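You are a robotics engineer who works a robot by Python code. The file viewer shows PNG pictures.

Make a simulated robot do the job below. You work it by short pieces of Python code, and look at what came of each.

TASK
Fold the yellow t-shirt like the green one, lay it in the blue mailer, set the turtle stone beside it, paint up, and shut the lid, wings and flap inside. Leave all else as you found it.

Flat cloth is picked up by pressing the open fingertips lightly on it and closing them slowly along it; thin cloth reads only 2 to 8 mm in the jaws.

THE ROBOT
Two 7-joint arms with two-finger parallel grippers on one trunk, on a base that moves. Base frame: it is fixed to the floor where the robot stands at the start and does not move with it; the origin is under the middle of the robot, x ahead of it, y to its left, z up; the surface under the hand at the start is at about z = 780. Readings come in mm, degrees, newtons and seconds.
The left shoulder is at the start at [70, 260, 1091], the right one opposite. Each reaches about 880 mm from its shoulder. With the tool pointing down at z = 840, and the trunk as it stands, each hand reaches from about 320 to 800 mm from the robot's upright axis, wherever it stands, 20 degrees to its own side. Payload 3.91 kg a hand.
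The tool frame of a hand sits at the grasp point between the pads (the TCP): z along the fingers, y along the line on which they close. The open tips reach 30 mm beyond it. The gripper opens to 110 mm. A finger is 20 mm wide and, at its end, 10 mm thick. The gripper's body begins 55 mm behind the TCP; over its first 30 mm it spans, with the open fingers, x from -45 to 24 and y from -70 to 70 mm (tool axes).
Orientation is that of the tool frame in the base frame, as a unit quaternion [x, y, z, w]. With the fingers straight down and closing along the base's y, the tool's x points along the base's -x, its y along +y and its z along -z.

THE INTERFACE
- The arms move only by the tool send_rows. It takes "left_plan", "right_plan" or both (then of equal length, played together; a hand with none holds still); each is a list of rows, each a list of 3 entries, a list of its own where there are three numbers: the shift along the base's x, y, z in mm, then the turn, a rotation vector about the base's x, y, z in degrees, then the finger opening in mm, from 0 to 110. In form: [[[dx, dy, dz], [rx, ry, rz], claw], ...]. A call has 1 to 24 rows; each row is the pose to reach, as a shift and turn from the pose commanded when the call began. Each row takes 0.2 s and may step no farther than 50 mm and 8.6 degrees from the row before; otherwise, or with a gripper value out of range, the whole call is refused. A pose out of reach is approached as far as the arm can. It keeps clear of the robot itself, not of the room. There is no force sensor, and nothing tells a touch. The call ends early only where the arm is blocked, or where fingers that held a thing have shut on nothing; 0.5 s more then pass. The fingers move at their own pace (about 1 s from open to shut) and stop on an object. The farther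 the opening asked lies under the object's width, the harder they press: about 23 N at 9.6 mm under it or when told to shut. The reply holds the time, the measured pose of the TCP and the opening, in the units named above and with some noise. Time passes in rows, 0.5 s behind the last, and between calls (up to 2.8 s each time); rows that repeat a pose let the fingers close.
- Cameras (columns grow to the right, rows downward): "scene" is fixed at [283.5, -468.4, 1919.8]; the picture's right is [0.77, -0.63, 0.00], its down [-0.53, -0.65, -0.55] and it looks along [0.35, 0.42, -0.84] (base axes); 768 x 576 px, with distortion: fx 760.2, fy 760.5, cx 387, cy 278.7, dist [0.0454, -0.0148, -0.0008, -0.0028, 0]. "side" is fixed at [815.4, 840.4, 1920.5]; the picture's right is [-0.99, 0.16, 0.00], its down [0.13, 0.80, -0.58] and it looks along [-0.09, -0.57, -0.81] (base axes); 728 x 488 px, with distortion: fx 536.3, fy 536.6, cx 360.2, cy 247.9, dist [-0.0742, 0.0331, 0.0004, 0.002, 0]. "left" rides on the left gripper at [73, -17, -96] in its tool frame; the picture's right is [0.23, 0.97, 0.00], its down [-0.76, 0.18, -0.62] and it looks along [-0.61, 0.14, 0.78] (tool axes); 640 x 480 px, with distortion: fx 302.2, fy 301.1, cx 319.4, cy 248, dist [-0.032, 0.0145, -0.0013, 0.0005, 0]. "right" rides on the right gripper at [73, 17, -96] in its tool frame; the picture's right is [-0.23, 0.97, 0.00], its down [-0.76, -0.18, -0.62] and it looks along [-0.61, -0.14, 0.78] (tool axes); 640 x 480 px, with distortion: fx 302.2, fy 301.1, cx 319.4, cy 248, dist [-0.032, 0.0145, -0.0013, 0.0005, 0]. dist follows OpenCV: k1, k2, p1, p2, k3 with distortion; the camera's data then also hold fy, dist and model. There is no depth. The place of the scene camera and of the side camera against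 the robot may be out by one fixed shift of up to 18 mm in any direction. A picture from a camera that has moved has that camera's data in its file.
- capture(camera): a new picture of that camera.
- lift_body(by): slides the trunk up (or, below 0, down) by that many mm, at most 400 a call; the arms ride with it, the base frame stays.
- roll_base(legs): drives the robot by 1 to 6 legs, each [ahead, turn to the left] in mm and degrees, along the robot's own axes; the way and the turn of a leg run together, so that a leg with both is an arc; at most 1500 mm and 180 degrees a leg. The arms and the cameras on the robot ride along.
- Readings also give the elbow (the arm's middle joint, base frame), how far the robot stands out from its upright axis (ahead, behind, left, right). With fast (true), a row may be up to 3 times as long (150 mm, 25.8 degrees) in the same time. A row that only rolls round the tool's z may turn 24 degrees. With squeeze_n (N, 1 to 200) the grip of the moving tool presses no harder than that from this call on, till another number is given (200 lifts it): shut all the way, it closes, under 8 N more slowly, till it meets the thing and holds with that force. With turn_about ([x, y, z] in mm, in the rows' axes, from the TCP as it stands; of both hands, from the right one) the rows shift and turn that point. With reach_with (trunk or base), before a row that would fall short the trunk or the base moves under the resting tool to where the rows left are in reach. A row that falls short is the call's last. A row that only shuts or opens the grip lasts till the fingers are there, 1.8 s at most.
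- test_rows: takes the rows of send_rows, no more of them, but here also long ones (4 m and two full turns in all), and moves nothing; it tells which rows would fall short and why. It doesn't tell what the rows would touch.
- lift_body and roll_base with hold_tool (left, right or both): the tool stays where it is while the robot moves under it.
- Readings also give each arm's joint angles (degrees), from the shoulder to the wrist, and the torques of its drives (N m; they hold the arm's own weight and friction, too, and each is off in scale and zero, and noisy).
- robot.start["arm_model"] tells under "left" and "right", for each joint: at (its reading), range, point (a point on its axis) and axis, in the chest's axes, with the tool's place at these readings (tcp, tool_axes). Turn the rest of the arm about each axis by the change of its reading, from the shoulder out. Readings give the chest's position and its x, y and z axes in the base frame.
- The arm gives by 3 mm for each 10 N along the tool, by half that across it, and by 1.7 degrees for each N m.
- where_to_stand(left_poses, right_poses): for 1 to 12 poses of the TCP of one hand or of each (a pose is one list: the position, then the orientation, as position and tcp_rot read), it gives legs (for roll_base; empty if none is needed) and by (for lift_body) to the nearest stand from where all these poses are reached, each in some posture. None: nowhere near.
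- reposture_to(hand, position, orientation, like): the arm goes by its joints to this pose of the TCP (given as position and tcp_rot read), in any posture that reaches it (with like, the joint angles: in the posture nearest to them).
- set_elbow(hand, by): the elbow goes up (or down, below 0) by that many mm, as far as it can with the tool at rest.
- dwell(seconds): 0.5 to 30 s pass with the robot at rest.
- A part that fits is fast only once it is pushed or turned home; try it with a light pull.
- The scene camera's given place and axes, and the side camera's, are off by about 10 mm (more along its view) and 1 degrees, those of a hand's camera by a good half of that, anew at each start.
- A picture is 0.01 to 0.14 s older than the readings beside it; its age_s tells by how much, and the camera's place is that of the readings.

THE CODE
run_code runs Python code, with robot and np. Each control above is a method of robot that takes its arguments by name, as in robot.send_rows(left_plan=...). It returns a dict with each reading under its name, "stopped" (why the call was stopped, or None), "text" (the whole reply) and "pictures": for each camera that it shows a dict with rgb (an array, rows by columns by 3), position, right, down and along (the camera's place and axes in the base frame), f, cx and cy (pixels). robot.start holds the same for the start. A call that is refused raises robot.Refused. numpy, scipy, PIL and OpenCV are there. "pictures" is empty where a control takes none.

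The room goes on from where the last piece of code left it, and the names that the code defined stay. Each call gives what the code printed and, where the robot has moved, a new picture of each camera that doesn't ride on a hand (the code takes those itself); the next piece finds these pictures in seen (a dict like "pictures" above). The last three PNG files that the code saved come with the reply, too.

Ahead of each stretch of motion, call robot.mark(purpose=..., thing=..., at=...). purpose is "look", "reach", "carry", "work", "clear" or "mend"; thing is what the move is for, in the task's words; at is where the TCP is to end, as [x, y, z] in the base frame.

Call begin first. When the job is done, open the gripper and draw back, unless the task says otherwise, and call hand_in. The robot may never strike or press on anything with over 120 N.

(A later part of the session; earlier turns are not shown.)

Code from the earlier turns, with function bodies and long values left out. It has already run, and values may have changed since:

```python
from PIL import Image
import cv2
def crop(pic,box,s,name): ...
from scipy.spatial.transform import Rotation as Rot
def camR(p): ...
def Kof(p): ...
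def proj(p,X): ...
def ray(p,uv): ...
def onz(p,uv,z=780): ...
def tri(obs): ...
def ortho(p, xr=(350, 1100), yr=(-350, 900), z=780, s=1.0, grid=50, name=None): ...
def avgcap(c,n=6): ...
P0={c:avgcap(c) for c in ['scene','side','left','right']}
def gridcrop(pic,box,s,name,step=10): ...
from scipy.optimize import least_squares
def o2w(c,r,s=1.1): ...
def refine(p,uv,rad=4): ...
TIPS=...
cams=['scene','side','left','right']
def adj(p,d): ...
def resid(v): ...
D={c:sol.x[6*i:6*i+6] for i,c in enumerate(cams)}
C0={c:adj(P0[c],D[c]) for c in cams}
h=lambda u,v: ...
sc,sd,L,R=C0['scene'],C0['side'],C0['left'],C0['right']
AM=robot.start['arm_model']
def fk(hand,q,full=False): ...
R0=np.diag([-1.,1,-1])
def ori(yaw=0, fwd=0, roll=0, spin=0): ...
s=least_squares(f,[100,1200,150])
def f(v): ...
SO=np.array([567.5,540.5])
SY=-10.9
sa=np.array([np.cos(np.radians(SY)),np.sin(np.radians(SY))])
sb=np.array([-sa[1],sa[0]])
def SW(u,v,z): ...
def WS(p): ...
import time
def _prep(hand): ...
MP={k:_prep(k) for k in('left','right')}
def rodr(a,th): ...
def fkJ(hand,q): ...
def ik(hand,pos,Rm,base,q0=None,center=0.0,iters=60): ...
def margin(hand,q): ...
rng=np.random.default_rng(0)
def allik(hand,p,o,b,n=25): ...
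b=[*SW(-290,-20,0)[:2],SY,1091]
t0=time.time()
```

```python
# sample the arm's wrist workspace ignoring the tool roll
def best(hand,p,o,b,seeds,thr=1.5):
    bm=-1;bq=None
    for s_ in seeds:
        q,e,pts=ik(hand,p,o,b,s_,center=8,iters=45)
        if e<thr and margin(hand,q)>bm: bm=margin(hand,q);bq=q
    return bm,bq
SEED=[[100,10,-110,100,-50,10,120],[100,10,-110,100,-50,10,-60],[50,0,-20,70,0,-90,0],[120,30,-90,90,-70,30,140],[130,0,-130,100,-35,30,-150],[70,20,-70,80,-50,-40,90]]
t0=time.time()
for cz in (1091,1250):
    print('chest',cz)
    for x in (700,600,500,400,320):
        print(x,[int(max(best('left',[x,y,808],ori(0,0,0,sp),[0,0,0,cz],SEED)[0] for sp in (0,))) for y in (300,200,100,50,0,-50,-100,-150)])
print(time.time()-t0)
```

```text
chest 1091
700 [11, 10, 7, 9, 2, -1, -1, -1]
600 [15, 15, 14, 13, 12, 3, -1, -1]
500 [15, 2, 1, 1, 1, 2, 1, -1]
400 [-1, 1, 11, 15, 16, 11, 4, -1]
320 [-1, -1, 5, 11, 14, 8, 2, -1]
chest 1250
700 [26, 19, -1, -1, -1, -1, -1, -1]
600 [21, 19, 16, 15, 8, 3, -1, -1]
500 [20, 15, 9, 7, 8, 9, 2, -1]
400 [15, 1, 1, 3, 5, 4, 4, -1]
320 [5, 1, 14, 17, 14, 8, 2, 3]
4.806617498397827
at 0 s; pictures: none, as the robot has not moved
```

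```python
for k in MP: MP[k][5][6]=[-3600,3600]
def wrap(a): return (a+180)%360-180
for cz in (1091,1250):
    print('chest',cz)
    for x in (700,600,500,400,320):
        row=[best('left',[x,y,808],ori(0,0,0,0),[0,0,0,cz],SEED) for y in (300,200,100,0,-50,-100,-150)]
        print(x,[(int(m),None if q is None else int(wrap(q[6]))) for m,q in row])
for p in ([500,200,808],[450,0,808],[450,-80,808],[700,100,808]):
    print(p)
    for q,pts in allik('left',p,ori(),[0,0,0,1150],20)[:8]: q[6]=wrap(q[6]); print('   ',q.round(0),round(margin('left',q)),pts[3].round(0))
```

```text
chest 1091
700 [(10, 120), (9, 130), (7, 7), (2, 33), (-1, None), (-1, None), (-1, None)]
600 [(20, 143), (21, 154), (22, 161), (13, 159), (3, 157), (-1, None), (-1, None)]
500 [(19, 157), (22, 171), (25, -179), (19, -176), (12, -177), (4, 179), (-1, None)]
400 [(12, 172), (13, -171), (20, -160), (19, -156), (12, -157), (5, -159), (-1, None)]
320 [(-1, None), (-1, None), (5, -142), (14, -139), (8, -140), (2, -143), (-1, None)]
chest 1250
700 [(26, -2), (19, 28), (-1, None), (-1, None), (-1, None), (-1, None), (-1, None)]
600 [(26, 134), (25, 144), (23, 150), (8, 100), (3, 75), (-1, None), (-1, None)]
500 [(26, 147), (26, 160), (25, 169), (18, 169), (11, 164), (2, 154), (-1, None)]
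400 [(25, 158), (24, 174), (24, -173), (19, -170), (12, -172), (5, -175), (-1, None)]
320 [(15, 166), (16, -171), (21, -158), (15, -154), (9, -156), (3, -159), (3, 50)]
[500, 200, 808]
    [  97.   25. -119.  104.  -63.    0.  167.] 21 [ 423.  395. 1180.]
    [  97.   25. -118.  104.  -64.    0.  167.] 20 [ 423.  396. 1178.]
    [  96.   25. -117.  104.  -65.   -0.  167.] 19 [ 423.  398. 1174.]
    [  96.   26. -116.  104.  -65.   -0.  167.] 19 [ 423.  399. 1172.]
[450, 0, 808]
    [  97.   -3. -116.   97.  -63.    3. -170.] 20 [ 445.  210. 1180.]
    [  97.   -3. -117.   97.  -62.    3. -170.] 20 [ 445.  210. 1181.]
    [  97.   -4. -117.   98.  -62.    4. -170.] 19 [ 445.  209. 1184.]
    [  96.   -3. -115.   97.  -65.    2. -171.] 19 [ 446.  213. 1173.]
[450, -80, 808]
    [  94.  -14. -113.   83.  -67.    6. -172.] 9 [ 429.  139. 1161.]
    [  94.  -14. -113.   83.  -66.    7. -172.] 9 [ 429.  138. 1164.]
    [  94.  -14. -113.   83.  -66.    7. -172.] 9 [ 429.  138. 1164.]
    [  95.  -15. -114.   83.  -65.    7. -171.] 8 [ 429.  137. 1167.]
[700, 100, 808]
    [ 63. -16. -11.  29.  38. -94. -19.] 7 [ 406.  150. 1012.]
at 0 s; pictures: none, as the robot has not moved
```

```python
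BY=-7.35; ba=np.array([np.cos(np.radians(BY)),np.sin(np.radians(BY)),0]); bb=np.array([-ba[1],ba[0],0])
BO=np.array([(490.5+448.2)/2,(118.7-221.5)/2,0])   # middle of the outer front wall
def BW(p,q,z): return BO+p*ba+q*bb+np.array([0,0,z])
def WB(P_): d=np.asarray(P_)-BO; return np.stack([d@ba,d@bb,d[...,2]],-1)
def onplane(p,uv,P0_,n):
    d=ray(p,uv); t=((P0_-p['position'])@n)/(d@n); return p['position']+d*t[:,None]
print('corners',WB(np.array([[490.5,118.9,781],[448.4,-221.3,779],[709.3,88.1,778],[667.8,-249.3,778],[707.8,87.4,858.7]])))
pts=[h(720,348),h(970,655),h(712,405),h(974,737),h(667,366),h(1036,848),h(1012,903),h(670,440),h(710,556),h(947,883)]
W=onplane(sc,pts,BW(221,0,0),ba); print(np.c_[W,WB(W)])
gridcrop(sd,(335,40,375,270),5,'a.png')
gridcrop(sc,(320,160,400,300),8,'b.png')
gridcrop(sc,(450,310,530,470),8,'c.png');
```

```text
corners [[  -0.8  171.6  781. ]
 [   1.  -171.2  779. ]
 [ 220.1  169.1  778. ]
 [ 222.1 -170.9  778. ]
 [ 218.7  168.2  858.7]]
[[ 707.2   64.7 1140.1  221.   145.6 1140.1]
 [ 670.9 -216.4 1145.2  221.  -137.8 1145.2]
 [ 708.8   77.7 1066.2  221.   158.7 1066.2]
 [ 668.4 -235.6 1072.   221.  -157.3 1072. ]
 [ 717.3  143.4 1042.9  221.   225.  1042.9]
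 [ 659.4 -305.8 1040.9  221.  -228.  1040.9]
 [ 659.5 -304.6  945.2  221.  -226.8  945.2]
 [ 717.7  146.6  949.4  221.   228.2  949.4]
 [ 710.2   88.1  856.6  221.   169.2  856.6]
 [ 666.9 -247.7  856.9  221.  -169.4  856.9]]
at 0 s; pictures: a.png, b.png, c.png
```

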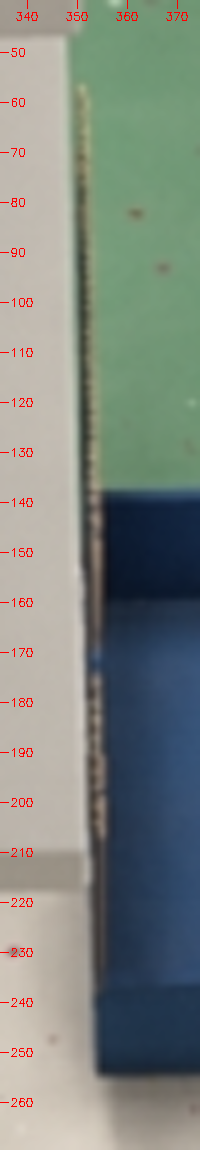

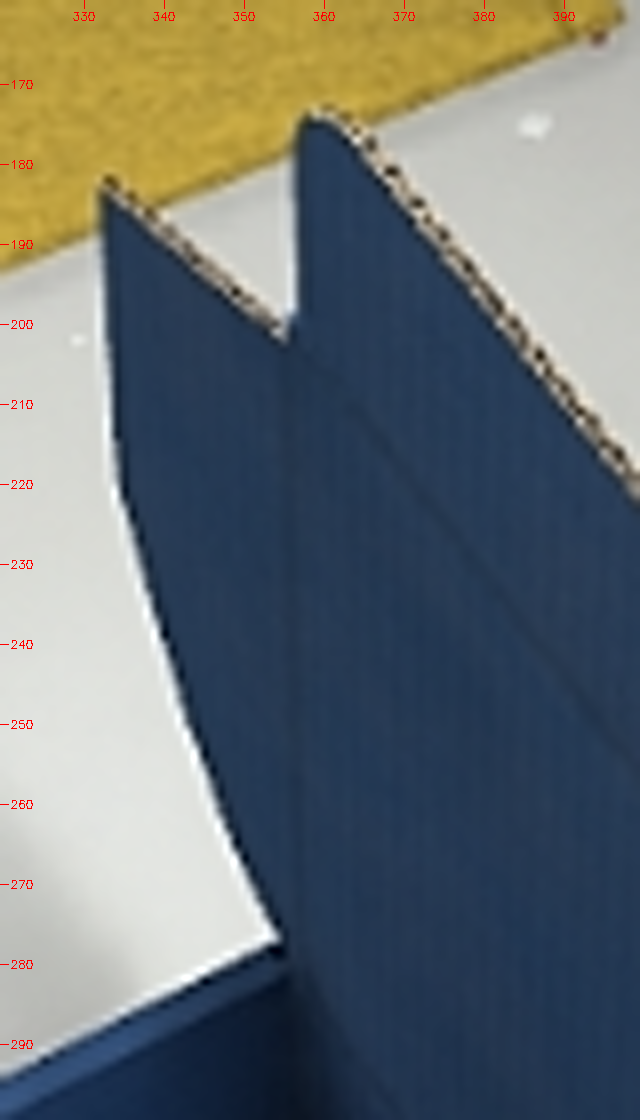

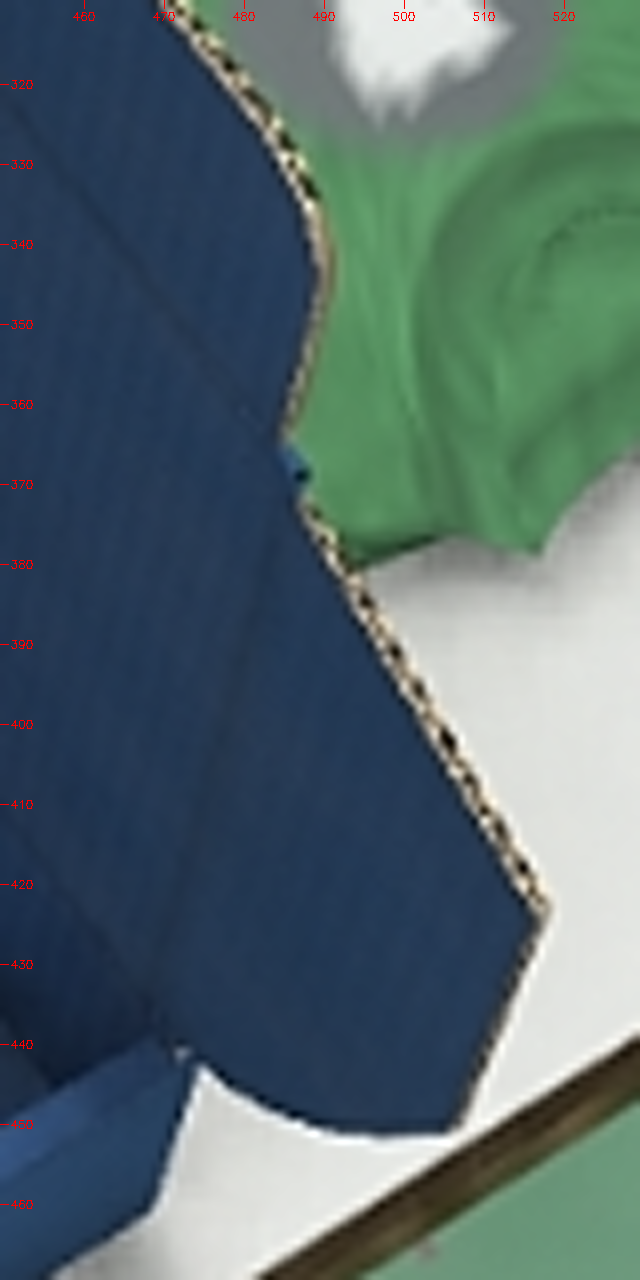

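```python
from scipy.spatial.transform import Slerp
def hand_ori(cam_dir,lean=0,lean_dir=None,frame=SY):
    # cam_dir: heading (deg, in frame) of the tool x (camera side); lean: the body leans toward lean_dir
    Rz=Rot.from_euler('z',frame+cam_dir+180,degrees=True)
    Rm=Rz.as_matrix()@R0
    if lean:
        a=np.radians(frame+lean_dir); Rm=rodr([-np.sin(a),np.cos(a),0],np.radians(lean))@Rm
    return Rm
def segd(a,b,c,d,n=12):
    t=np.linspace(0,1,n)[:,None]; A=a+(b-a)*t; B=c+(d-c)*t; return np.linalg.norm(A[:,None]-B[None],axis=2).min()
def caps(pts,p,Rm):
    z=Rm[:,2]; x=Rm[:,0]; y=Rm[:,1]
    return [(pts[1],pts[3],62),(pts[3],pts[4],52),(pts[4],pts[5],58),(pts[5],p-z*110,48),(p-z*80+y*45-x*10,p-z*80-y*45-x*10,38),(p-z*96+x*73,p-z*130+x*40,25),(p-z*50,p+z*20,15)]
def armarm(c1,c2): return min(segd(a,b,c,d)-r-s for a,b,r in c1 for c,d,s in c2)
LIDP=np.array([BW(221,q,z) for q in np.linspace(-158,158,14) for z in np.linspace(858,1143,12)]+[BW(221,s*q,z) for s in(-1,1) for q in (190,227) for z in (945,980,1010,1045)])
SHELF=np.array([[753-0.131*t+0.99*d,375-0.991*t-0.131*d,1298] for t in np.arange(0,900,30) for d in np.arange(0,340,40)])
def envd(c,PTS):
    m=1e9
    for a,b,r in c:
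        t=np.clip(((PTS-a)@(b-a))/((b-a)@(b-a)),0,1); m=min(m,np.linalg.norm(PTS-a-t[:,None]*(b-a),axis=1).min()-r)
    return m
QN=[97,10,-117,95,-62,0,0]
def evalpath(paths,b,verbose=False):
    res={}; C={}
    for hand,path in paths.items():
        q=np.array(QN,float); ms=[];C[hand]=[];qs=[]
        for p,Rm in path:
            q,e,pts=ik(hand,p,Rm,b,q,center=8,iters=45)
            ms.append(min(margin(hand,q),q[3]-15) if e<1.5 else -e); C[hand].append(caps(pts,p,Rm)); qs.append(q.copy())
            if verbose: print(hand,p.round(0),np.r_[q[:6],wrap(q[6])].round(0),round(e,1),pts[3].round(0))
        res[hand]=np.round(ms).astype(int).tolist()
        res[hand+'_env']=(int(min(envd(c,LIDP) for c in C[hand])),int(min(envd(c,SHELF) for c in C[hand])))
    if len(C)==2: res['aa']=[int(armarm(a,b_)) for a,b_ in zip(C['left'],C['right'])]
    return res
def stand(ur,vr,phi,cz=1091): return [*SW(ur,vr,0)[:2],SY+phi,cz]
def arc(u,v0,vf,Ra,Rb,n=3,k=0.7,z0=808,z1=815):
    sl=Slerp([0,1],Rot.from_matrix([Ra,Rb])); out=[]
    for s in np.linspace(0,1,n):
        th=np.pi*s; out.append((SW(u,vf+(v0-vf)*np.cos(th),z0+(z1-z0)*s+k*abs(v0-vf)*np.sin(th)),sl(s).as_matrix()))
    return out
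t0=time.time()
print('right fold: left at sleeve, right at hem')
for ur,vr,phi in [(-240,-110,8),(-230,-150,12),(-220,-190,16),(-200,-230,20),(-230,-190,18),(-250,-150,14)]:
    b=stand(ur,vr,phi)
    paths={'left':arc(150,-219,-87,hand_ori(122,15,122),hand_ori(58,25,58)),'right':arc(415,-155,-87,hand_ori(-90,15,-90),hand_ori(-90,0,90))}
    print((ur,vr,phi),np.round(b[:3]),evalpath(paths,b))
print('left fold: left at sleeve, right at hem')
for ur,vr,phi in [(-230,-150,30),(-220,-190,33),(-200,-230,36),(-200,-120,28),(-190,-160,34)]:
    b=stand(ur,vr,phi)
    paths={'left':arc(150,219,87,hand_ori(58,15,58),hand_ori(122,0,58)),'right':arc(415,155,87,hand_ori(-90,15,-90),hand_ori(-90,20,-90))}
    print((ur,vr,phi),np.round(b[:3]),evalpath(paths,b))
print(time.time()-t0)
```

```text
right fold: left at sleeve, right at hem
(-240, -110, 8) [311. 478.  -3.] {'left': [5, 26, 28], 'left_env': (139, 151), 'right': [22, 19, 1], 'right_env': (-17, 72), 'aa': [96, 102, 93]}
(-230, -150, 12) [313. 437.   1.] {'left': [7, 24, 28], 'left_env': (139, 151), 'right': [22, 20, 3], 'right_env': (-39, 68), 'aa': [112, 102, 98]}
(-220, -190, 16) [316. 396.   5.] {'left': [9, 23, 27], 'left_env': (139, 151), 'right': [22, 20, 4], 'right_env': (-54, 67), 'aa': [112, 102, 100]}
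(-200, -230, 20) [328. 352.   9.] {'left': [11, 21, 26], 'left_env': (139, 151), 'right': [23, 20, 5], 'right_env': (-49, 62), 'aa': [112, 102, 100]}
(-230, -190, 18) [306. 397.   7.] {'left': [7, 27, 27], 'left_env': (139, 152), 'right': [22, 20, 6], 'right_env': (-53, 67), 'aa': [112, 102, 100]}
(-250, -150, 14) [294. 440.   3.] {'left': [5, 29, 28], 'left_env': (139, 152), 'right': [22, 19, -2], 'right_env': (-31, 74), 'aa': [112, 102, 93]}
left fold: left at sleeve, right at hem
(-230, -150, 30) [313. 437.  19.] {'left': [21, 24, 6], 'left_env': (264, 186), 'right': [17, 22, 26], 'right_env': (18, 93), 'aa': [110, 102, 103]}
(-220, -190, 33) [316. 396.  22.] {'left': [20, 23, 8], 'left_env': (264, 185), 'right': [14, 23, 27], 'right_env': (8, 92), 'aa': [110, 102, 103]}
(-200, -230, 36) [328. 352.  25.] {'left': [20, 23, 12], 'left_env': (264, 184), 'right': [14, 23, 27], 'right_env': (0, 91), 'aa': [110, 102, 103]}
(-200, -120, 28) [348. 460.  17.] {'left': [22, 25, 4], 'left_env': (264, 185), 'right': [20, 23, 27], 'right_env': (20, 87), 'aa': [110, 102, 103]}
(-190, -160, 34) [351. 419.  23.] {'left': [22, 24, 5], 'left_env': (264, 185), 'right': [20, 23, 27], 'right_env': (10, 87), 'aa': [110, 102, 103]}
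0.5215046405792236
at 0 s; pictures: none, as the robot has not moved
```

```python
def legclear(b): return round(np.hypot(b[0]-534,b[1]-749)-280)
for cz in (1091,):
  for ur,vr,phi in [(-270,-45,-7),(-270,-45,-9),(-260,-55,-9),(-250,-65,-10),(-250,-65,-8)]:
    b=stand(ur,vr,phi,cz)
    paths={'right':arc(150,-219,-87,hand_ori(-58,20,-122),hand_ori(-122,28,-90)),'left':arc(405,-155,-87,hand_ori(90,15,90),hand_ori(90,30,90))}
    print('R',(ur,vr,phi),np.round(b[:3]),legclear(b),evalpath(paths,b))
  for ur,vr,phi in [(-270,-45,14),(-270,-45,16),(-260,-55,16),(-250,-65,18),(-250,-65,20)]:
    b=stand(ur,vr,phi,cz)
    paths={'left':arc(150,219,87,hand_ori(58,20,122),hand_ori(122,20,90)),'right':arc(405,155,87,hand_ori(-90,15,-90),hand_ori(-90,30,-90))}
    print('L',(ur,vr,phi),np.round(b[:3]),evalpath(paths,b))
```

```text
R (-270, -45, -7) [294. 547. -18.] 34 {'right': [17, 25, 20], 'right_env': (37, 88), 'left': [7, 28, 32], 'left_env': (224, 168), 'aa': [129, 105, 91]}
R (-270, -45, -9) [294. 547. -20.] 34 {'right': [19, 27, 18], 'right_env': (44, 95), 'left': [11, 26, 31], 'left_env': (224, 168), 'aa': [129, 105, 91]}
R (-260, -55, -9) [302. 536. -20.] 35 {'right': [17, 26, 17], 'right_env': (36, 85), 'left': [15, 25, 31], 'left_env': (224, 168), 'aa': [129, 105, 91]}
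R (-250, -65, -10) [310. 524. -21.] 38 {'right': [16, 26, 14], 'right_env': (32, 78), 'left': [21, 25, 31], 'left_env': (224, 170), 'aa': [129, 105, 91]}
R (-250, -65, -8) [310. 524. -19.] 38 {'right': [15, 24, 16], 'right_env': (26, 71), 'left': [17, 25, 31], 'left_env': (224, 169), 'aa': [129, 105, 91]}
L (-270, -45, 14) [294. 547.   3.] {'left': [24, 26, 21], 'left_env': (293, 239), 'right': [1, 26, 32], 'right_env': (23, 102), 'aa': [129, 106, 90]}
L (-270, -45, 16) [294. 547.   5.] {'left': [27, 26, 19], 'left_env': (293, 239), 'right': [7, 29, 33], 'right_env': (20, 98), 'aa': [129, 106, 90]}
L (-260, -55, 16) [302. 536.   5.] {'left': [25, 26, 20], 'left_env': (293, 239), 'right': [7, 29, 33], 'right_env': (14, 98), 'aa': [129, 106, 90]}
L (-250, -65, 18) [310. 524.   7.] {'left': [25, 26, 20], 'left_env': (293, 239), 'right': [10, 26, 33], 'right_env': (4, 101), 'aa': [129, 106, 90]}
L (-250, -65, 20) [310. 524.   9.] {'left': [27, 26, 18], 'left_env': (293, 239), 'right': [15, 25, 32], 'right_env': (1, 105), 'aa': [129, 106, 90]}
at 0 s; pictures: none, as the robot has not moved
```

```python
def caps(pts,p,Rm):
    z=Rm[:,2]; x=Rm[:,0]; y=Rm[:,1]
    return [(pts[1],pts[3],52),(pts[3],pts[3]+1e-3,78),(pts[3],pts[4],48),(pts[4],pts[5],60),(pts[5],p-z*110,48),(p-z*80+y*45-x*10,p-z*80-y*45-x*10,38),(p-z*96+x*73,p-z*130+x*40,25),(p-z*50,p+z*20,15)]
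def world_fk(hand,q,b):
    Rb=rodr([0,0,1],np.radians(b[2])); o=np.array([b[0],b[1],b[3]]); p,A,pts,_=fkJ(hand,q); return Rb@p+o,Rb@A,pts@Rb.T+o
S1=stand(-265,-48,-8); print(S1,legclear(S1))
paths={'right':arc(150,-219,-87,hand_ori(-58,0,-58),hand_ori(-122,22,-90)),'left':arc(405,-155,-87,hand_ori(90,15,90),hand_ori(90,30,90))}
print(evalpath(paths,S1,True))
S2=stand(-265,-48,17)
paths={'left':arc(150,219,87,hand_ori(58,0,122),hand_ori(122,15,90)),'right':arc(405,155,87,hand_ori(-90,15,-90),hand_ori(-90,10,-90))}
print(evalpath(paths,S2,True))
B0=[0,0,0,1091]
qL,e,_=ik('left',[520,250,1000],hand_ori(98,0,0,frame=0),B0,QN,center=8); qL[6]=wrap(qL[6]); print(qL,e)
qR,e,_=ik('right',[430,-130,960],hand_ori(-50,0,0,frame=0),B0,QN,center=8); qR[6]=wrap(qR[6]); print(qR,e)
for hand,q1 in(('left',qL),('right',qR)):
    q0=MP[hand][2]
    for s in np.linspace(0,1,9):
        p,A,pts=world_fk(hand,q0+(q1-q0)*s,B0); print(hand,p.round(0),pts[3].round(0),int(envd(caps(pts,p,A),LIDP)),int(envd(caps(pts,p,A),SHELF)))
```

```text
[np.float64(298.20435987192764), np.float64(543.4762741828919), -18.9, 1091] 33
right [673. 297. 808.] [ 106.   14. -117.  118.  -63.    3.   61.] 0.0 [ 604.   98. 1179.]
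right [698. 427. 904.] [ 113.    5. -105.  110.  -58.   18.  101.] 0.0 [ 614.  160. 1231.]
right [723. 556. 815.] [  94.   -8. -102.   97.  -55.   -0.  130.] 0.0 [ 657.  234. 1113.]
left [936. 312. 808.] [  94.  -13. -126.   33.  -55.   40.   67.] 0.2 [ 758.  547. 1099.]
left [949. 378. 859.] [  98.    8. -109.   58.  -58.   27.   66.] 0.0 [ 812.  666. 1136.]
left [962. 445. 815.] [  91.   22. -103.   67.  -53.   23.   60.] 0.0 [ 828.  756. 1091.]
{'right': [21, 26, 15], 'right_env': (34, 50), 'left': [10, 26, 31], 'left_env': (224, 166), 'aa': [106, 92, 91]}
left [756. 727. 808.] [ 105.   17. -118.  110.  -63.    6.   43.] 0.0 [ 690.  930. 1176.]
left [731. 598. 904.] [ 115.    5. -109.  108.  -59.   21.   88.] 0.0 [ 686.  853. 1241.]
left [706. 468. 815.] [  98.   -9. -105.   98.  -58.    6.  123.] 0.0 [ 714.  763. 1137.]
right [995. 616. 808.] [  94.  -13. -133.   30.  -49.   44.   79.] 0.3 [ 745.  440. 1095.]
right [982. 549. 859.] [ 101.    0. -119.   49.  -62.   31.   74.] 0.1 [ 764.  358. 1151.]
right [969. 483. 815.] [  98.   10. -116.   61.  -62.   22.   72.] 0.0 [ 773.  292. 1131.]
{'left': [21, 25, 14], 'left_env': (286, 220), 'right': [10, 22, 22], 'right_env': (101, 70), 'aa': [106, 91, 92]}
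[ 132.5   27.5 -126.3  103.2  -67.9   32.7   78. ] 0.029695623238193716
[ 127.7   18.3 -113.7  121.7  -62.    24.8   62. ] 0.013946839437746997
left [ 499.  387. 1020.] [ 278.  493. 1306.] 253 207
left [ 443.  513. 1041.] [ 168.  564. 1297.] 394 311
left [392. 567. 995.] [  93.  613. 1229.] 479 412
left [388. 541. 925.] [  81.  637. 1136.] 481 455
left [424. 456. 880.] [ 133.  633. 1063.] 407 434
left [465. 348. 878.] [ 223.  604. 1044.] 310 350
left [487. 260. 902.] [ 311.  554. 1092.] 215 261
left [501. 224. 938.] [ 356.  488. 1192.] 157 206
left [ 520.  250. 1000.] [ 338.  413. 1312.] 147 180
right [456. -28. 942.] [ 346. -210. 1346.] 177 231
right [451. -39. 944.] [ 352. -227. 1343.] 176 231
right [447. -50. 946.] [ 356. -245. 1340.] 163 231
right [443. -62. 948.] [ 360. -263. 1335.] 160 230
right [440. -74. 950.] [ 364. -281. 1331.] 168 224
right [437. -87. 953.] [ 366. -299. 1325.] 168 218
right [ 434. -101.  955.] [ 368. -317. 1320.] 152 214
right [ 432. -115.  958.] [ 369. -335. 1313.] 153 210
right [ 430. -130.  960.] [ 369. -353. 1306.] 171 207
at 0 s; pictures: none, as the robot has not moved
```

```python
def quat(Rm): return Rot.from_matrix(Rm).as_quat().tolist()
CMD={}; LAST={}
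def note(r,resync=False):
    LAST.clear(); LAST.update({k:v for k,v in r.items() if k!='pictures'})
    if resync:
        for hd in (('left','right') if resync is True else (resync,)):
            CMD[hd]=[np.array(r[hd+'_position'],float),Rot.from_quat(r[hd+'_tcp_rot']).as_matrix(),CMD.get(hd,[0,0,110])[2]]
    return r
def basepose(r=None):
    r=r or LAST; c=r['chest position']; ax=r['chest axes'][0]; return [c[0],c[1],np.degrees(np.arctan2(ax[1],ax[0])),c[2]]
def show(r=None):
    r=r or LAST
    print('t',r['t'],'stopped',r['stopped'],'base',np.round(basepose(r),1))
    for hd in('left','right'):
        p=np.array(r[hd+'_position']); Rm=Rot.from_quat(r[hd+'_tcp_rot']).as_matrix()
        er=np.degrees(Rot.from_matrix(Rm@CMD[hd][1].T).as_rotvec())
        print(hd,p,'dev',(p-CMD[hd][0]).round(1),er.round(1),'w',r[hd+'_gripper_width'],'q',np.round(r[hd+'_joint angles']),'elb',r[hd+'_elbow'],'tq',r[hd+'_joint torques'])
note(robot.start,True)
pL=[530,200,960]; RL=hand_ori(98,0,0,frame=0)
qL,e,pts=ik('left',pL,RL,B0,QN,center=8); qL[6]=wrap(qL[6]); print(qL,e,pts[3])
pR=[430,-130,925]; RR=hand_ori(-50,0,0,frame=0)
qR,e,pts=ik('right',pR,RR,B0,QN,center=8); qR[6]=wrap(qR[6]); print(qR,e,pts[3])
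robot.mark(purpose='reach',thing='yellow t-shirt',at=pL)
r=robot.reposture_to(hand='left',position=pL,orientation=quat(RL),like=qL.tolist()); print(r['text']); note(r,'left')
robot.mark(purpose='reach',thing='yellow t-shirt',at=pR)
r=robot.reposture_to(hand='right',position=pR,orientation=quat(RR),like=qR.tolist()); note(r,'right'); show()
```

```text
[ 125.7   22.2 -123.   101.7  -65.6   28.5   84. ] 0.02374046035623334 [ 372.3  378.6 1287.5]
[ 123.    17.9 -114.6  122.6  -61.9   19.3   62.7] 0.015179146075982461 [ 386.1 -349.7 1281.1]
t: 6.5
left_position: [529.9, 199.9, 959.5]
left_tcp_rot: [0.655, 0.756, 0.0, 0.0]
left_gripper_width: 110.0
left_joint angles: [125.0, 22.5, -121.7, 101.6, -66.9, 28.0, 84.0]
left_joint torques: [20.86, -0.75, 7.16, -2.89, -0.11, -0.12, -0.24]
left_elbow: [374.0, 381.0, 1284.0]
right_position: [456.1, -28.0, 941.5]
right_tcp_rot: [0.0, 1.0, 0.0, 0.0]
right_gripper_width: 110.0
right_joint angles: [135.8, -4.3, -132.1, 108.3, -34.3, 31.3, -159.2]
right_joint torques: [21.22, 6.73, 4.51, -5.37, 0.04, 0.06, 0.15]
right_elbow: [347.0, -209.0, 1346.0]
trunk travel left (down, up): [-601.0, 339.0]
robot x, y, heading: [-2.7, 0.2, -0.2]
stands out: [600.0, 280.0, 460.0, 320.0]
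chest position: [0.2, -0.0, 1090.6]
chest axes: [[1.0, 0.0, -0.0002], [0.0, 1.0, 0.0], [0.0002, 0.0, 1.0]]
t 11.2 stopped None base [   0.2    0.2    0.  1091.7]
left [529.8 199.9 959.5] dev [-0.1  0.   0. ] [0.  0.  0.1] w 110.0 q [ 125.   23. -122.  102.  -67.   28.   84.] elb [374.0, 381.0, 1284.0] tq [21.47, -1.37, 6.78, -2.95, -0.03, -0.06, -0.27]
right [ 429.8 -129.9  924.9] dev [0. 0. 0.] [0. 0. 0.] w 110.0 q [ 123.   18. -115.  123.  -61.   19.   63.] elb [386.0, -349.0, 1283.0] tq [21.86, -0.03, 7.36, -3.23, 0.0, -0.03, -0.01]
at 11 s; pictures: scene, side
```

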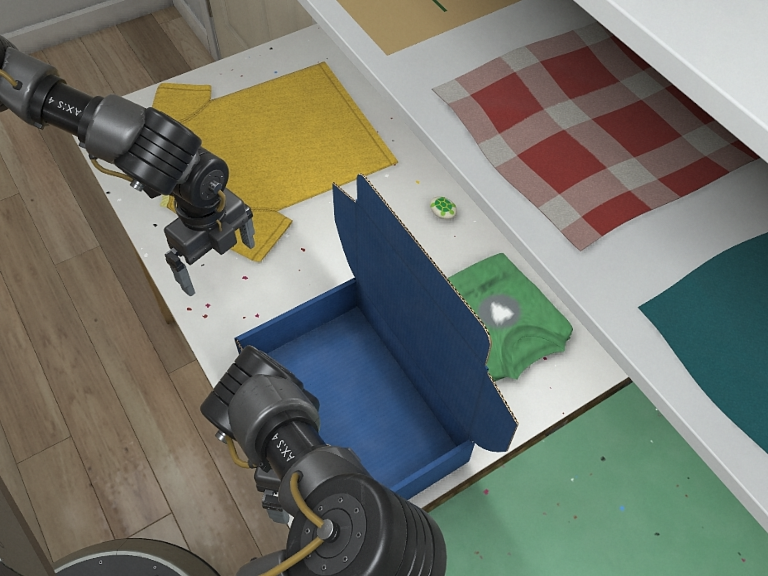

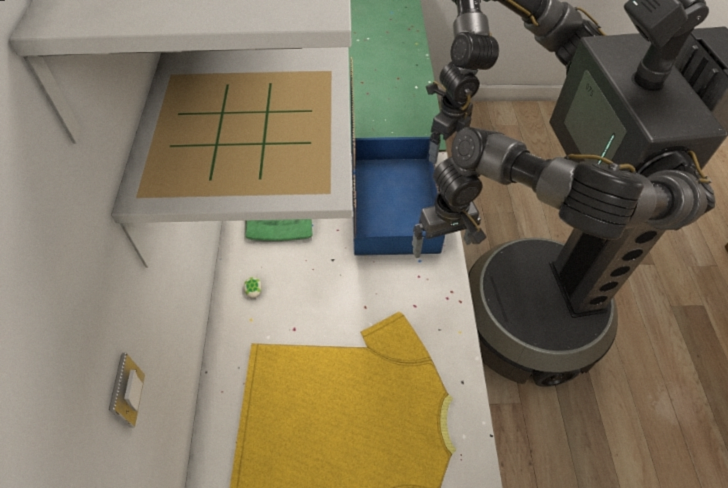

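```python
P1={c:avgcap(c,4) for c in cams}
ortho(adj(P1['left'],D['left']),xr=(350,850),yr=(-300,500),z=778,s=1.6,name='a.png')
Image.fromarray(P1['left']['rgb']).resize((1280,960),Image.LANCZOS).save('b.png')
Image.fromarray(P1['right']['rgb']).resize((1280,960),Image.LANCZOS).save('c.png')
```

```text
at 11 s; pictures: a.png, b.png, c.png
```

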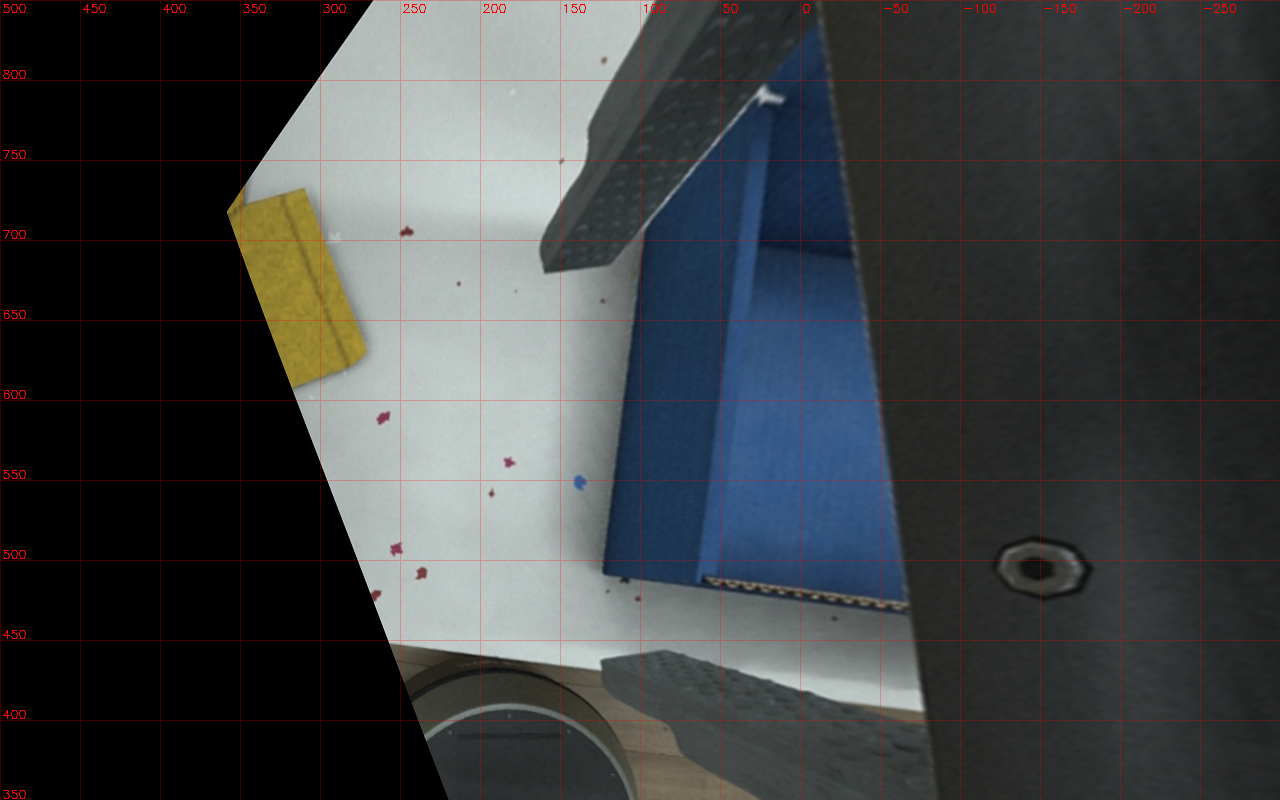

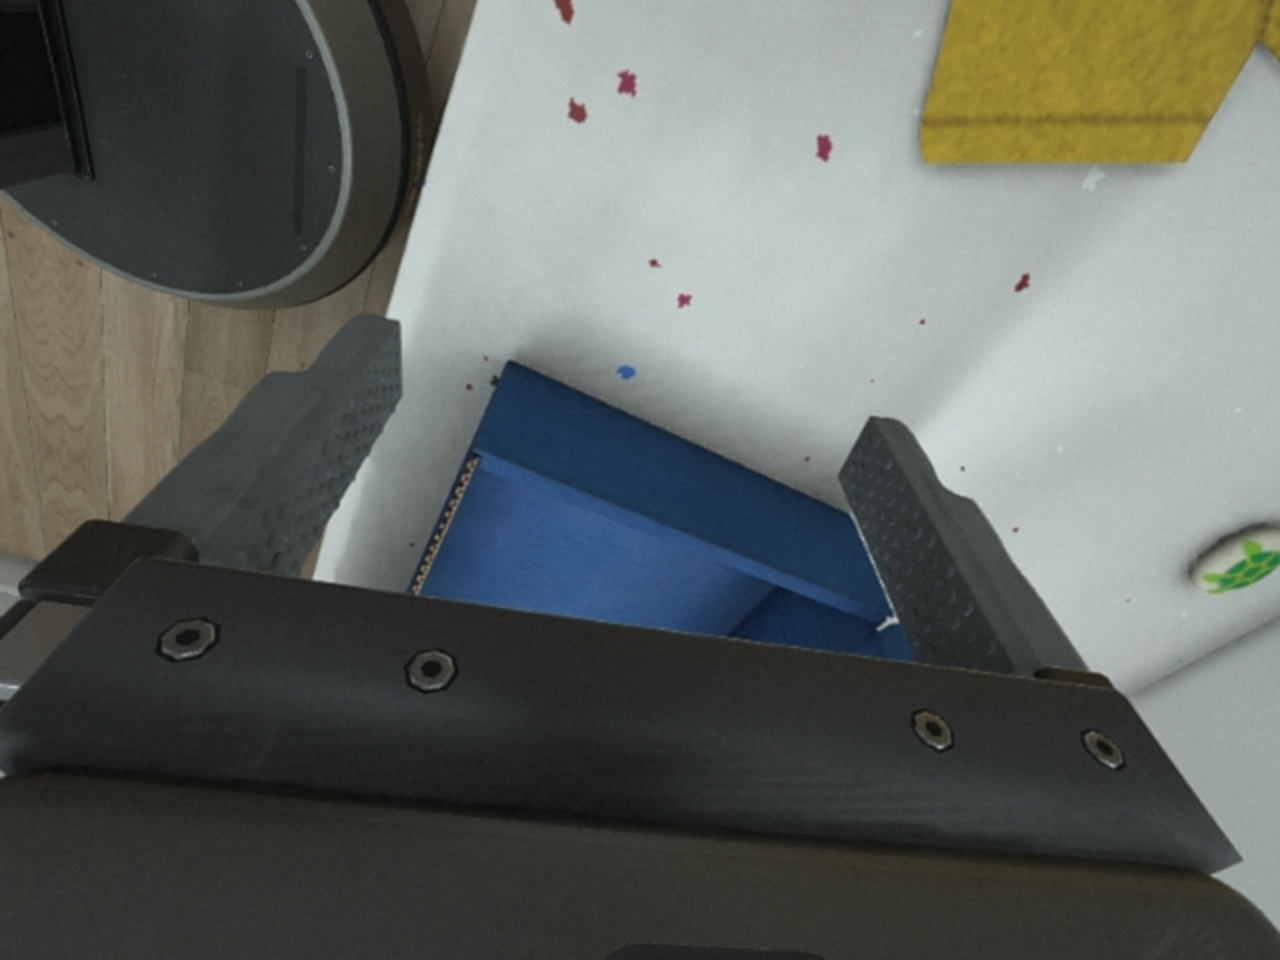

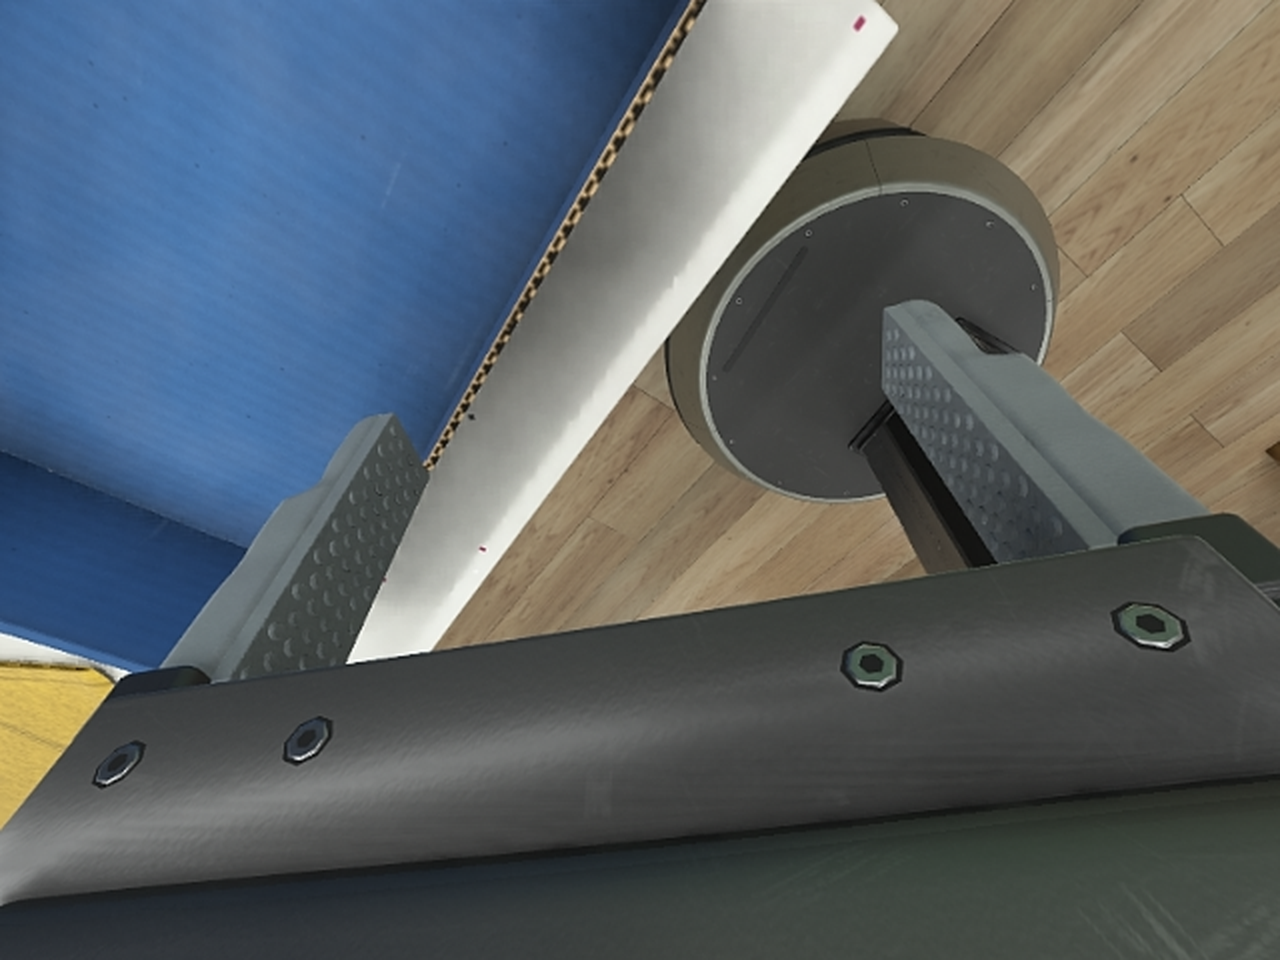

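```python
from scipy import ndimage as ndi
def adj(p,d):
    # correction in the camera's own axes
    q=dict(p); R=camR(p); q['position']=p['position']+d[:3]@R
    q['right'],q['down'],q['along']=Rot.from_rotvec(np.radians(d[3:])).as_matrix().T@R; return q
DD={}
for c in cams:
    R=camR(P0[c]); R2=camR(C0[c]); DD[c]=np.r_[R@(C0[c]['position']-P0[c]['position']),np.degrees(Rot.from_matrix((R2@R.T).T).as_rotvec())]
def blobs(p,z=779):
    g=p['rgb'].astype(np.uint8); bg=cv2.medianBlur(g,21).astype(float); gs=cv2.GaussianBlur(g.astype(float),(0,0),0.7)
    d=np.linalg.norm(gs-bg,axis=2); tab=(bg.min(2)>120)&(bg.max(2)-bg.min(2)<32)
    lab,n=ndi.label((d>24)); out=[]
    for i,sl in enumerate(ndi.find_objects(lab)):
        m=lab[sl]==i+1
        if m.sum()<2 or max(m.shape)>22: continue
        y0,y1,x0,x1=sl[0].start-4,sl[0].stop+4,sl[1].start-4,sl[1].stop+4
        if y0<0 or x0<0 or y1>g.shape[0] or x1>g.shape[1]: continue
        if not tab[y0:y1,x0:x1].all(): continue
        ring=np.ones((y1-y0,x1-x0),bool); ring[2:-2,2:-2]=False
        if d[y0:y1,x0:x1][ring].max()>22: continue
        w=np.clip(d[y0:y1,x0:x1]-10,0,None); yy,xx=np.mgrid[y0:y1,x0:x1]
        out.append([(w*xx).sum()/w.sum(),(w*yy).sum()/w.sum()])
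    return np.array(out).reshape(-1,2)
VIEWS=[]
def addview(c,p): VIEWS.append((c,p,blobs(p)))
for c in cams: addview(c,P0[c]); addview(c,P1[c])
ZT=779.
def calib(tol=8,verbose=True):
    global ZT,MAP
    pts=[]
    for k,(c,p,B) in enumerate(VIEWS):
        if len(B):
            W=onz(adj(p,DD[c]),B,ZT)
            pts+=[(k,b_,w[:2]) for b_,w in zip(B,W) if 380<w[0]<1130 and -260<w[1]<820]
    XY=np.array([p[2] for p in pts]); 
    from scipy.cluster.hierarchy import fclusterdata
    lab=fclusterdata(XY,tol,'distance',method='complete'); groups=[]
    for l in np.unique(lab):
        g=[pts[i] for i in np.where(lab==l)[0]]
        if len({(VIEWS[a][0] if VIEWS[a][0] in('scene','side') else a) for a,_,_ in g})>=2 and len({a for a,_,_ in g})==len(g): groups.append(g)
    per={}
    for i,g in enumerate(groups):
        for k,uv,_ in g: per.setdefault(k,[]).append((i,uv))
    per={k:(np.array([i for i,_ in v]),np.array([u for _,u in v])) for k,v in per.items()}
    hv=[k for k in per if VIEWS[k][0] in('left','right')]
    def res(v):
        z=v[24]; E=v[25:25+6*len(hv)].reshape(-1,6); X=v[25+6*len(hv):].reshape(-1,2); r=[]
        for k,(ii,uv) in per.items():
            c,p,_=VIEWS[k]; j=cams.index(c); d=v[6*j:6*j+6]+(E[hv.index(k)] if k in hv else 0)
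            r.append(((proj(adj(p,d),np.c_[X[ii],np.full(len(ii),z)])-uv)/(0.35 if j<2 else 0.5)).ravel())
        for c,uv,Xw in TIPS: j=cams.index(c); r.append((proj(adj(P0[c],v[6*j:6*j+6]),Xw)[0]-uv)/1.0)
        for j in range(4):
            sp,sr=(12,0.7) if j<2 else (3,0.4); r+= [v[6*j:6*j+3]/sp,v[6*j+3:6*j+6]/sr]
        r+=[(E[:,:3]/0.6).ravel(),(E[:,3:]/0.08).ravel(),[(z-780)/4]]; return np.concatenate(r)
    x0=np.r_[np.concatenate([DD[c] for c in cams]),ZT,np.zeros(6*len(hv)),np.array([np.mean([w for _,_,w in g],0) for g in groups]).ravel()]
    s=least_squares(res,x0,loss='soft_l1',max_nfev=30)
    for j,c in enumerate(cams): DD[c]=s.x[6*j:6*j+6]
    ZT=s.x[24]; MAP=s.x[25+6*len(hv):].reshape(-1,2)
    cov=np.linalg.inv(s.jac.T@s.jac)
    if verbose:
        print('groups',len(groups),{k:len(v[0]) for k,v in per.items()},'ZT',round(ZT,2),'+-',round(cov[24,24]**.5,2),'rms',np.sqrt(np.mean(s.fun**2)).round(2))
        for c in cams: print(c,np.round(DD[c],2).tolist())
        print(np.round(s.x[25:25+6*len(hv)].reshape(-1,6),1))
calib(9); calib(6)
def cal(c,p): return adj(p,DD[c])
def snap(c,n=3):
    p=avgcap(c,n); q=cal(c,p); q['raw']=p; return q
print(ortho(cal('left',P1['left']),xr=(550,800),yr=(150,400),z=782,s=4,name='a.png').shape)
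```

```text
groups 20 {2: 15, 3: 15, 5: 9, 0: 13, 1: 15, 4: 11, 6: 1} ZT 778.36 +- 2.04 rms 0.27
scene [9.33, 4.49, 5.35, 0.37, 0.99, -0.33]
side [-5.23, 7.85, 12.56, -0.88, 0.15, -0.48]
left [-0.0, 0.75, -0.58, -0.68, 0.01, 0.58]
right [-0.6, 1.08, 0.82, -0.11, -0.11, 0.06]
[[-0.   0.   0.  -0.  -0.   0. ]
 [ 0.  -0.  -0.1  0.   0.  -0. ]
 [-0.   0.   0.  -0.  -0.   0. ]]
groups 20 {2: 15, 3: 15, 5: 9, 4: 11, 0: 13, 1: 15, 6: 1} ZT 778.36 +- 2.04 rms 0.27
scene [9.33, 4.49, 5.35, 0.37, 0.99, -0.33]
side [-5.23, 7.85, 12.56, -0.88, 0.15, -0.48]
left [-0.0, 0.75, -0.58, -0.68, 0.01, 0.58]
right [-0.6, 1.08, 0.82, -0.11, -0.11, 0.06]
[[-0.   0.   0.  -0.  -0.   0. ]
 [ 0.  -0.  -0.1  0.   0.  -0. ]
 [-0.   0.   0.  -0.  -0.   0. ]]
(1000, 1000, 3)
at 11 s; pictures: a.png
```

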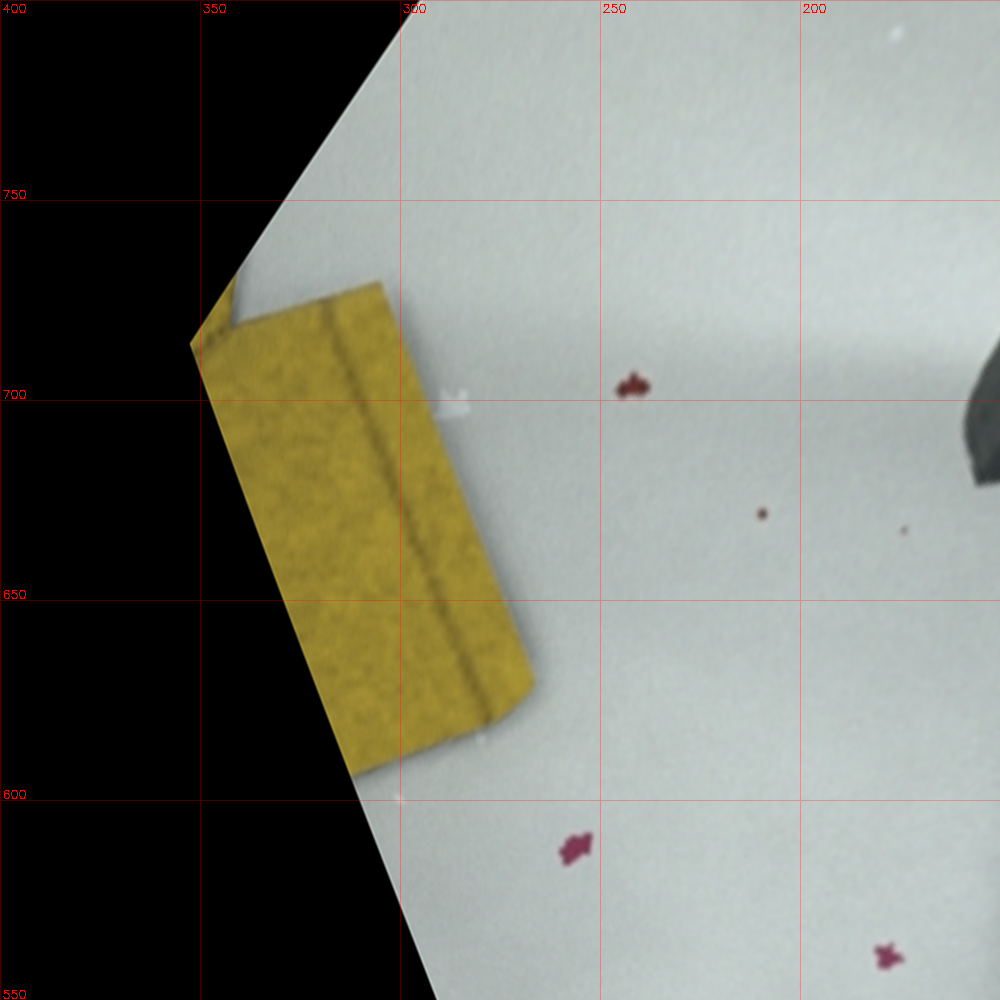

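```python
def drive_sim(b,legs,n=1):
    x,y,hd=b[:3]; out=[]
    for L_,T in legs:
        for k in range(n):
            l=L_/n; t=np.radians(T/n); a=np.radians(hd)
            if abs(t)<1e-9: x+=l*np.cos(a); y+=l*np.sin(a)
            else: x+=l/t*(np.sin(a+t)-np.sin(a)); y+=l/t*(np.cos(a)-np.cos(a+t))
            hd+=T/n; out.append([x,y,hd,b[3]])
    return out
def sweep(legs):
    m=[1e9,1e9,1e9]
    for b in drive_sim(basepose(),legs,12):
        for hd in('left','right'):
            p,A,pts=world_fk(hd,np.array(LAST[hd+'_joint angles']),b); c=caps(pts,p,A)
            m[0]=min(m[0],envd(c,LIDP)); m[1]=min(m[1],envd(c,SHELF))
        m[2]=min(m[2],np.hypot(b[0]-534,b[1]-749)-280,np.hypot(b[0]-412,b[1]+175)-280)
    return np.round(m)
b=basepose()
def mk(v): return [[50,v[0]],[v[1],0],[215,S1[2]-b[2]-v[0]],[110,0]]
s=least_squares(lambda v:np.array(drive_sim(b,mk(v))[-1][:2])-S1[:2],[88,450]); legs=[[round(float(a),1),round(float(t),1)] for a,t in mk(s.x)]
print(legs,sweep(legs))
robot.mark(purpose='reach',thing='yellow t-shirt',at=SW(150,-219,900).tolist())
r=robot.roll_base(legs=legs[:3]); note(r,True); show(); print(r['robot x, y, heading'],drive_sim(b,legs[:3])[-1])
```

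```text
[[50.0, 88.7], [441.8, 0.0], [215.0, -107.6], [110.0, 0.0]] [49. 78. 33.]
t 22.2 stopped None base [ 195.   586.3  -19.7 1091.7]
left [761.1 596.4 959.8] dev [0. 0. 0.] [0. 0. 0.] w 110.0 q [ 125.   23. -122.  102.  -67.   28.   84.] elb [675.0, 820.0, 1284.0] tq [21.71, -0.69, 7.02, -3.09, 0.0, -0.04, -0.28]
right [556.5 319.3 924.5] dev [0. 0. 0.] [0. 0. 0.] w 110.0 q [ 123.   18. -115.  123.  -62.   19.   63.] elb [441.0, 128.0, 1282.0] tq [21.92, -0.07, 7.55, -3.22, 0.04, 0.07, 0.11]
[198.2, 584.0, -19.9] [np.float64(194.05175846004755), np.float64(579.1663281588119), np.float64(-18.89999999999999), 1091.7]
at 22 s; pictures: scene, side
```

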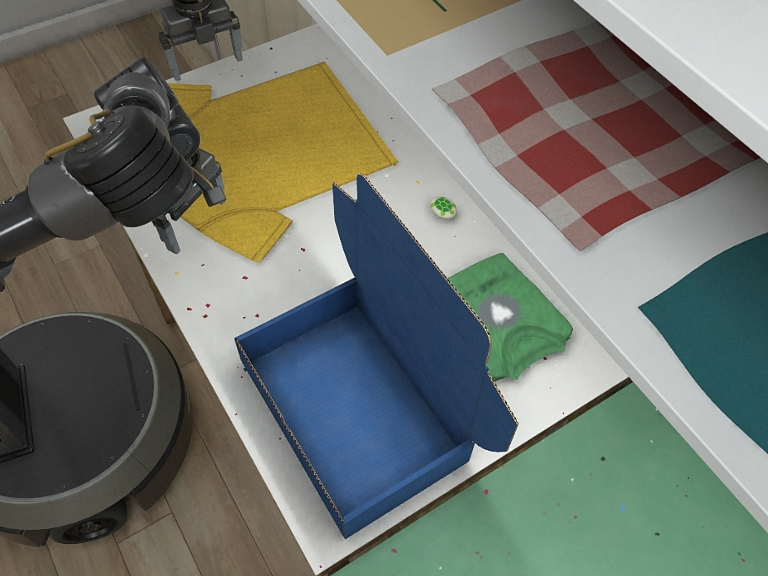

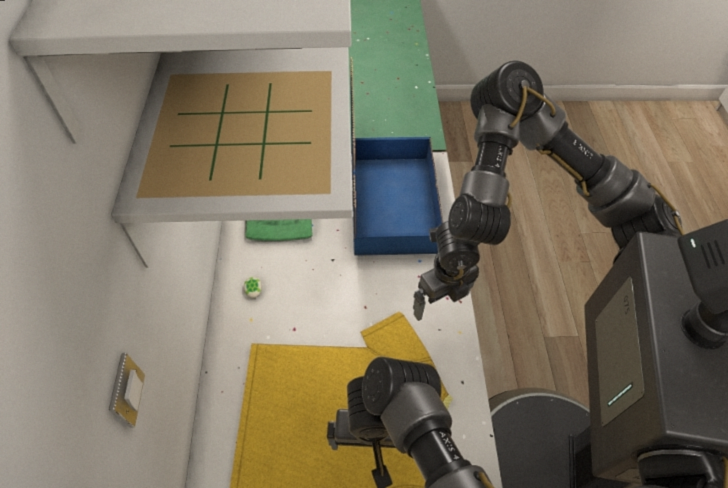

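```python
P2={c:avgcap(c,5) for c in cams}
def speckcheck(c,p):
    B=blobs(p); 
    if not len(B): return
    W=onz(cal(c,p),B,ZT)[:,:2]; d=W[:,None]-MAP[None]; n=np.linalg.norm(d,axis=2); j=n.argmin(1); ok=n.min(1)<10
    print(c,len(B),ok.sum(),d[np.arange(len(W)),j][ok].round(1).tolist())
for c in('left','right'): speckcheck(c,P2[c])
Image.fromarray(P2['left']['rgb']).resize((1280,960),Image.LANCZOS).save('b.png')
Image.fromarray(P2['right']['rgb']).resize((1280,960),Image.LANCZOS).save('c.png')
im=P2['scene']['rgb'].copy(); b=basepose()
for z in (60,230):
    for u,v in proj(cal('scene',P2['scene']),[[b[0]+280*np.cos(a),b[1]+280*np.sin(a),z] for a in np.linspace(0,6.28,90)]):
        if 0<u<767 and 0<v<575: im[int(v+.5),int(u+.5)]=(255,0,0)
gridcrop(im,(0,200,300,570),3,'a.png',step=20);
```

```text
left 6 3 [[-0.3, -1.2], [-0.2, -1.2], [-0.1, -1.2]]
right 9 6 [[2.6, -3.6], [1.4, -3.2], [1.1, -2.9], [2.6, -2.0], [1.8, -1.7], [3.0, 0.9]]
at 22 s; pictures: b.png, c.png, a.png
```

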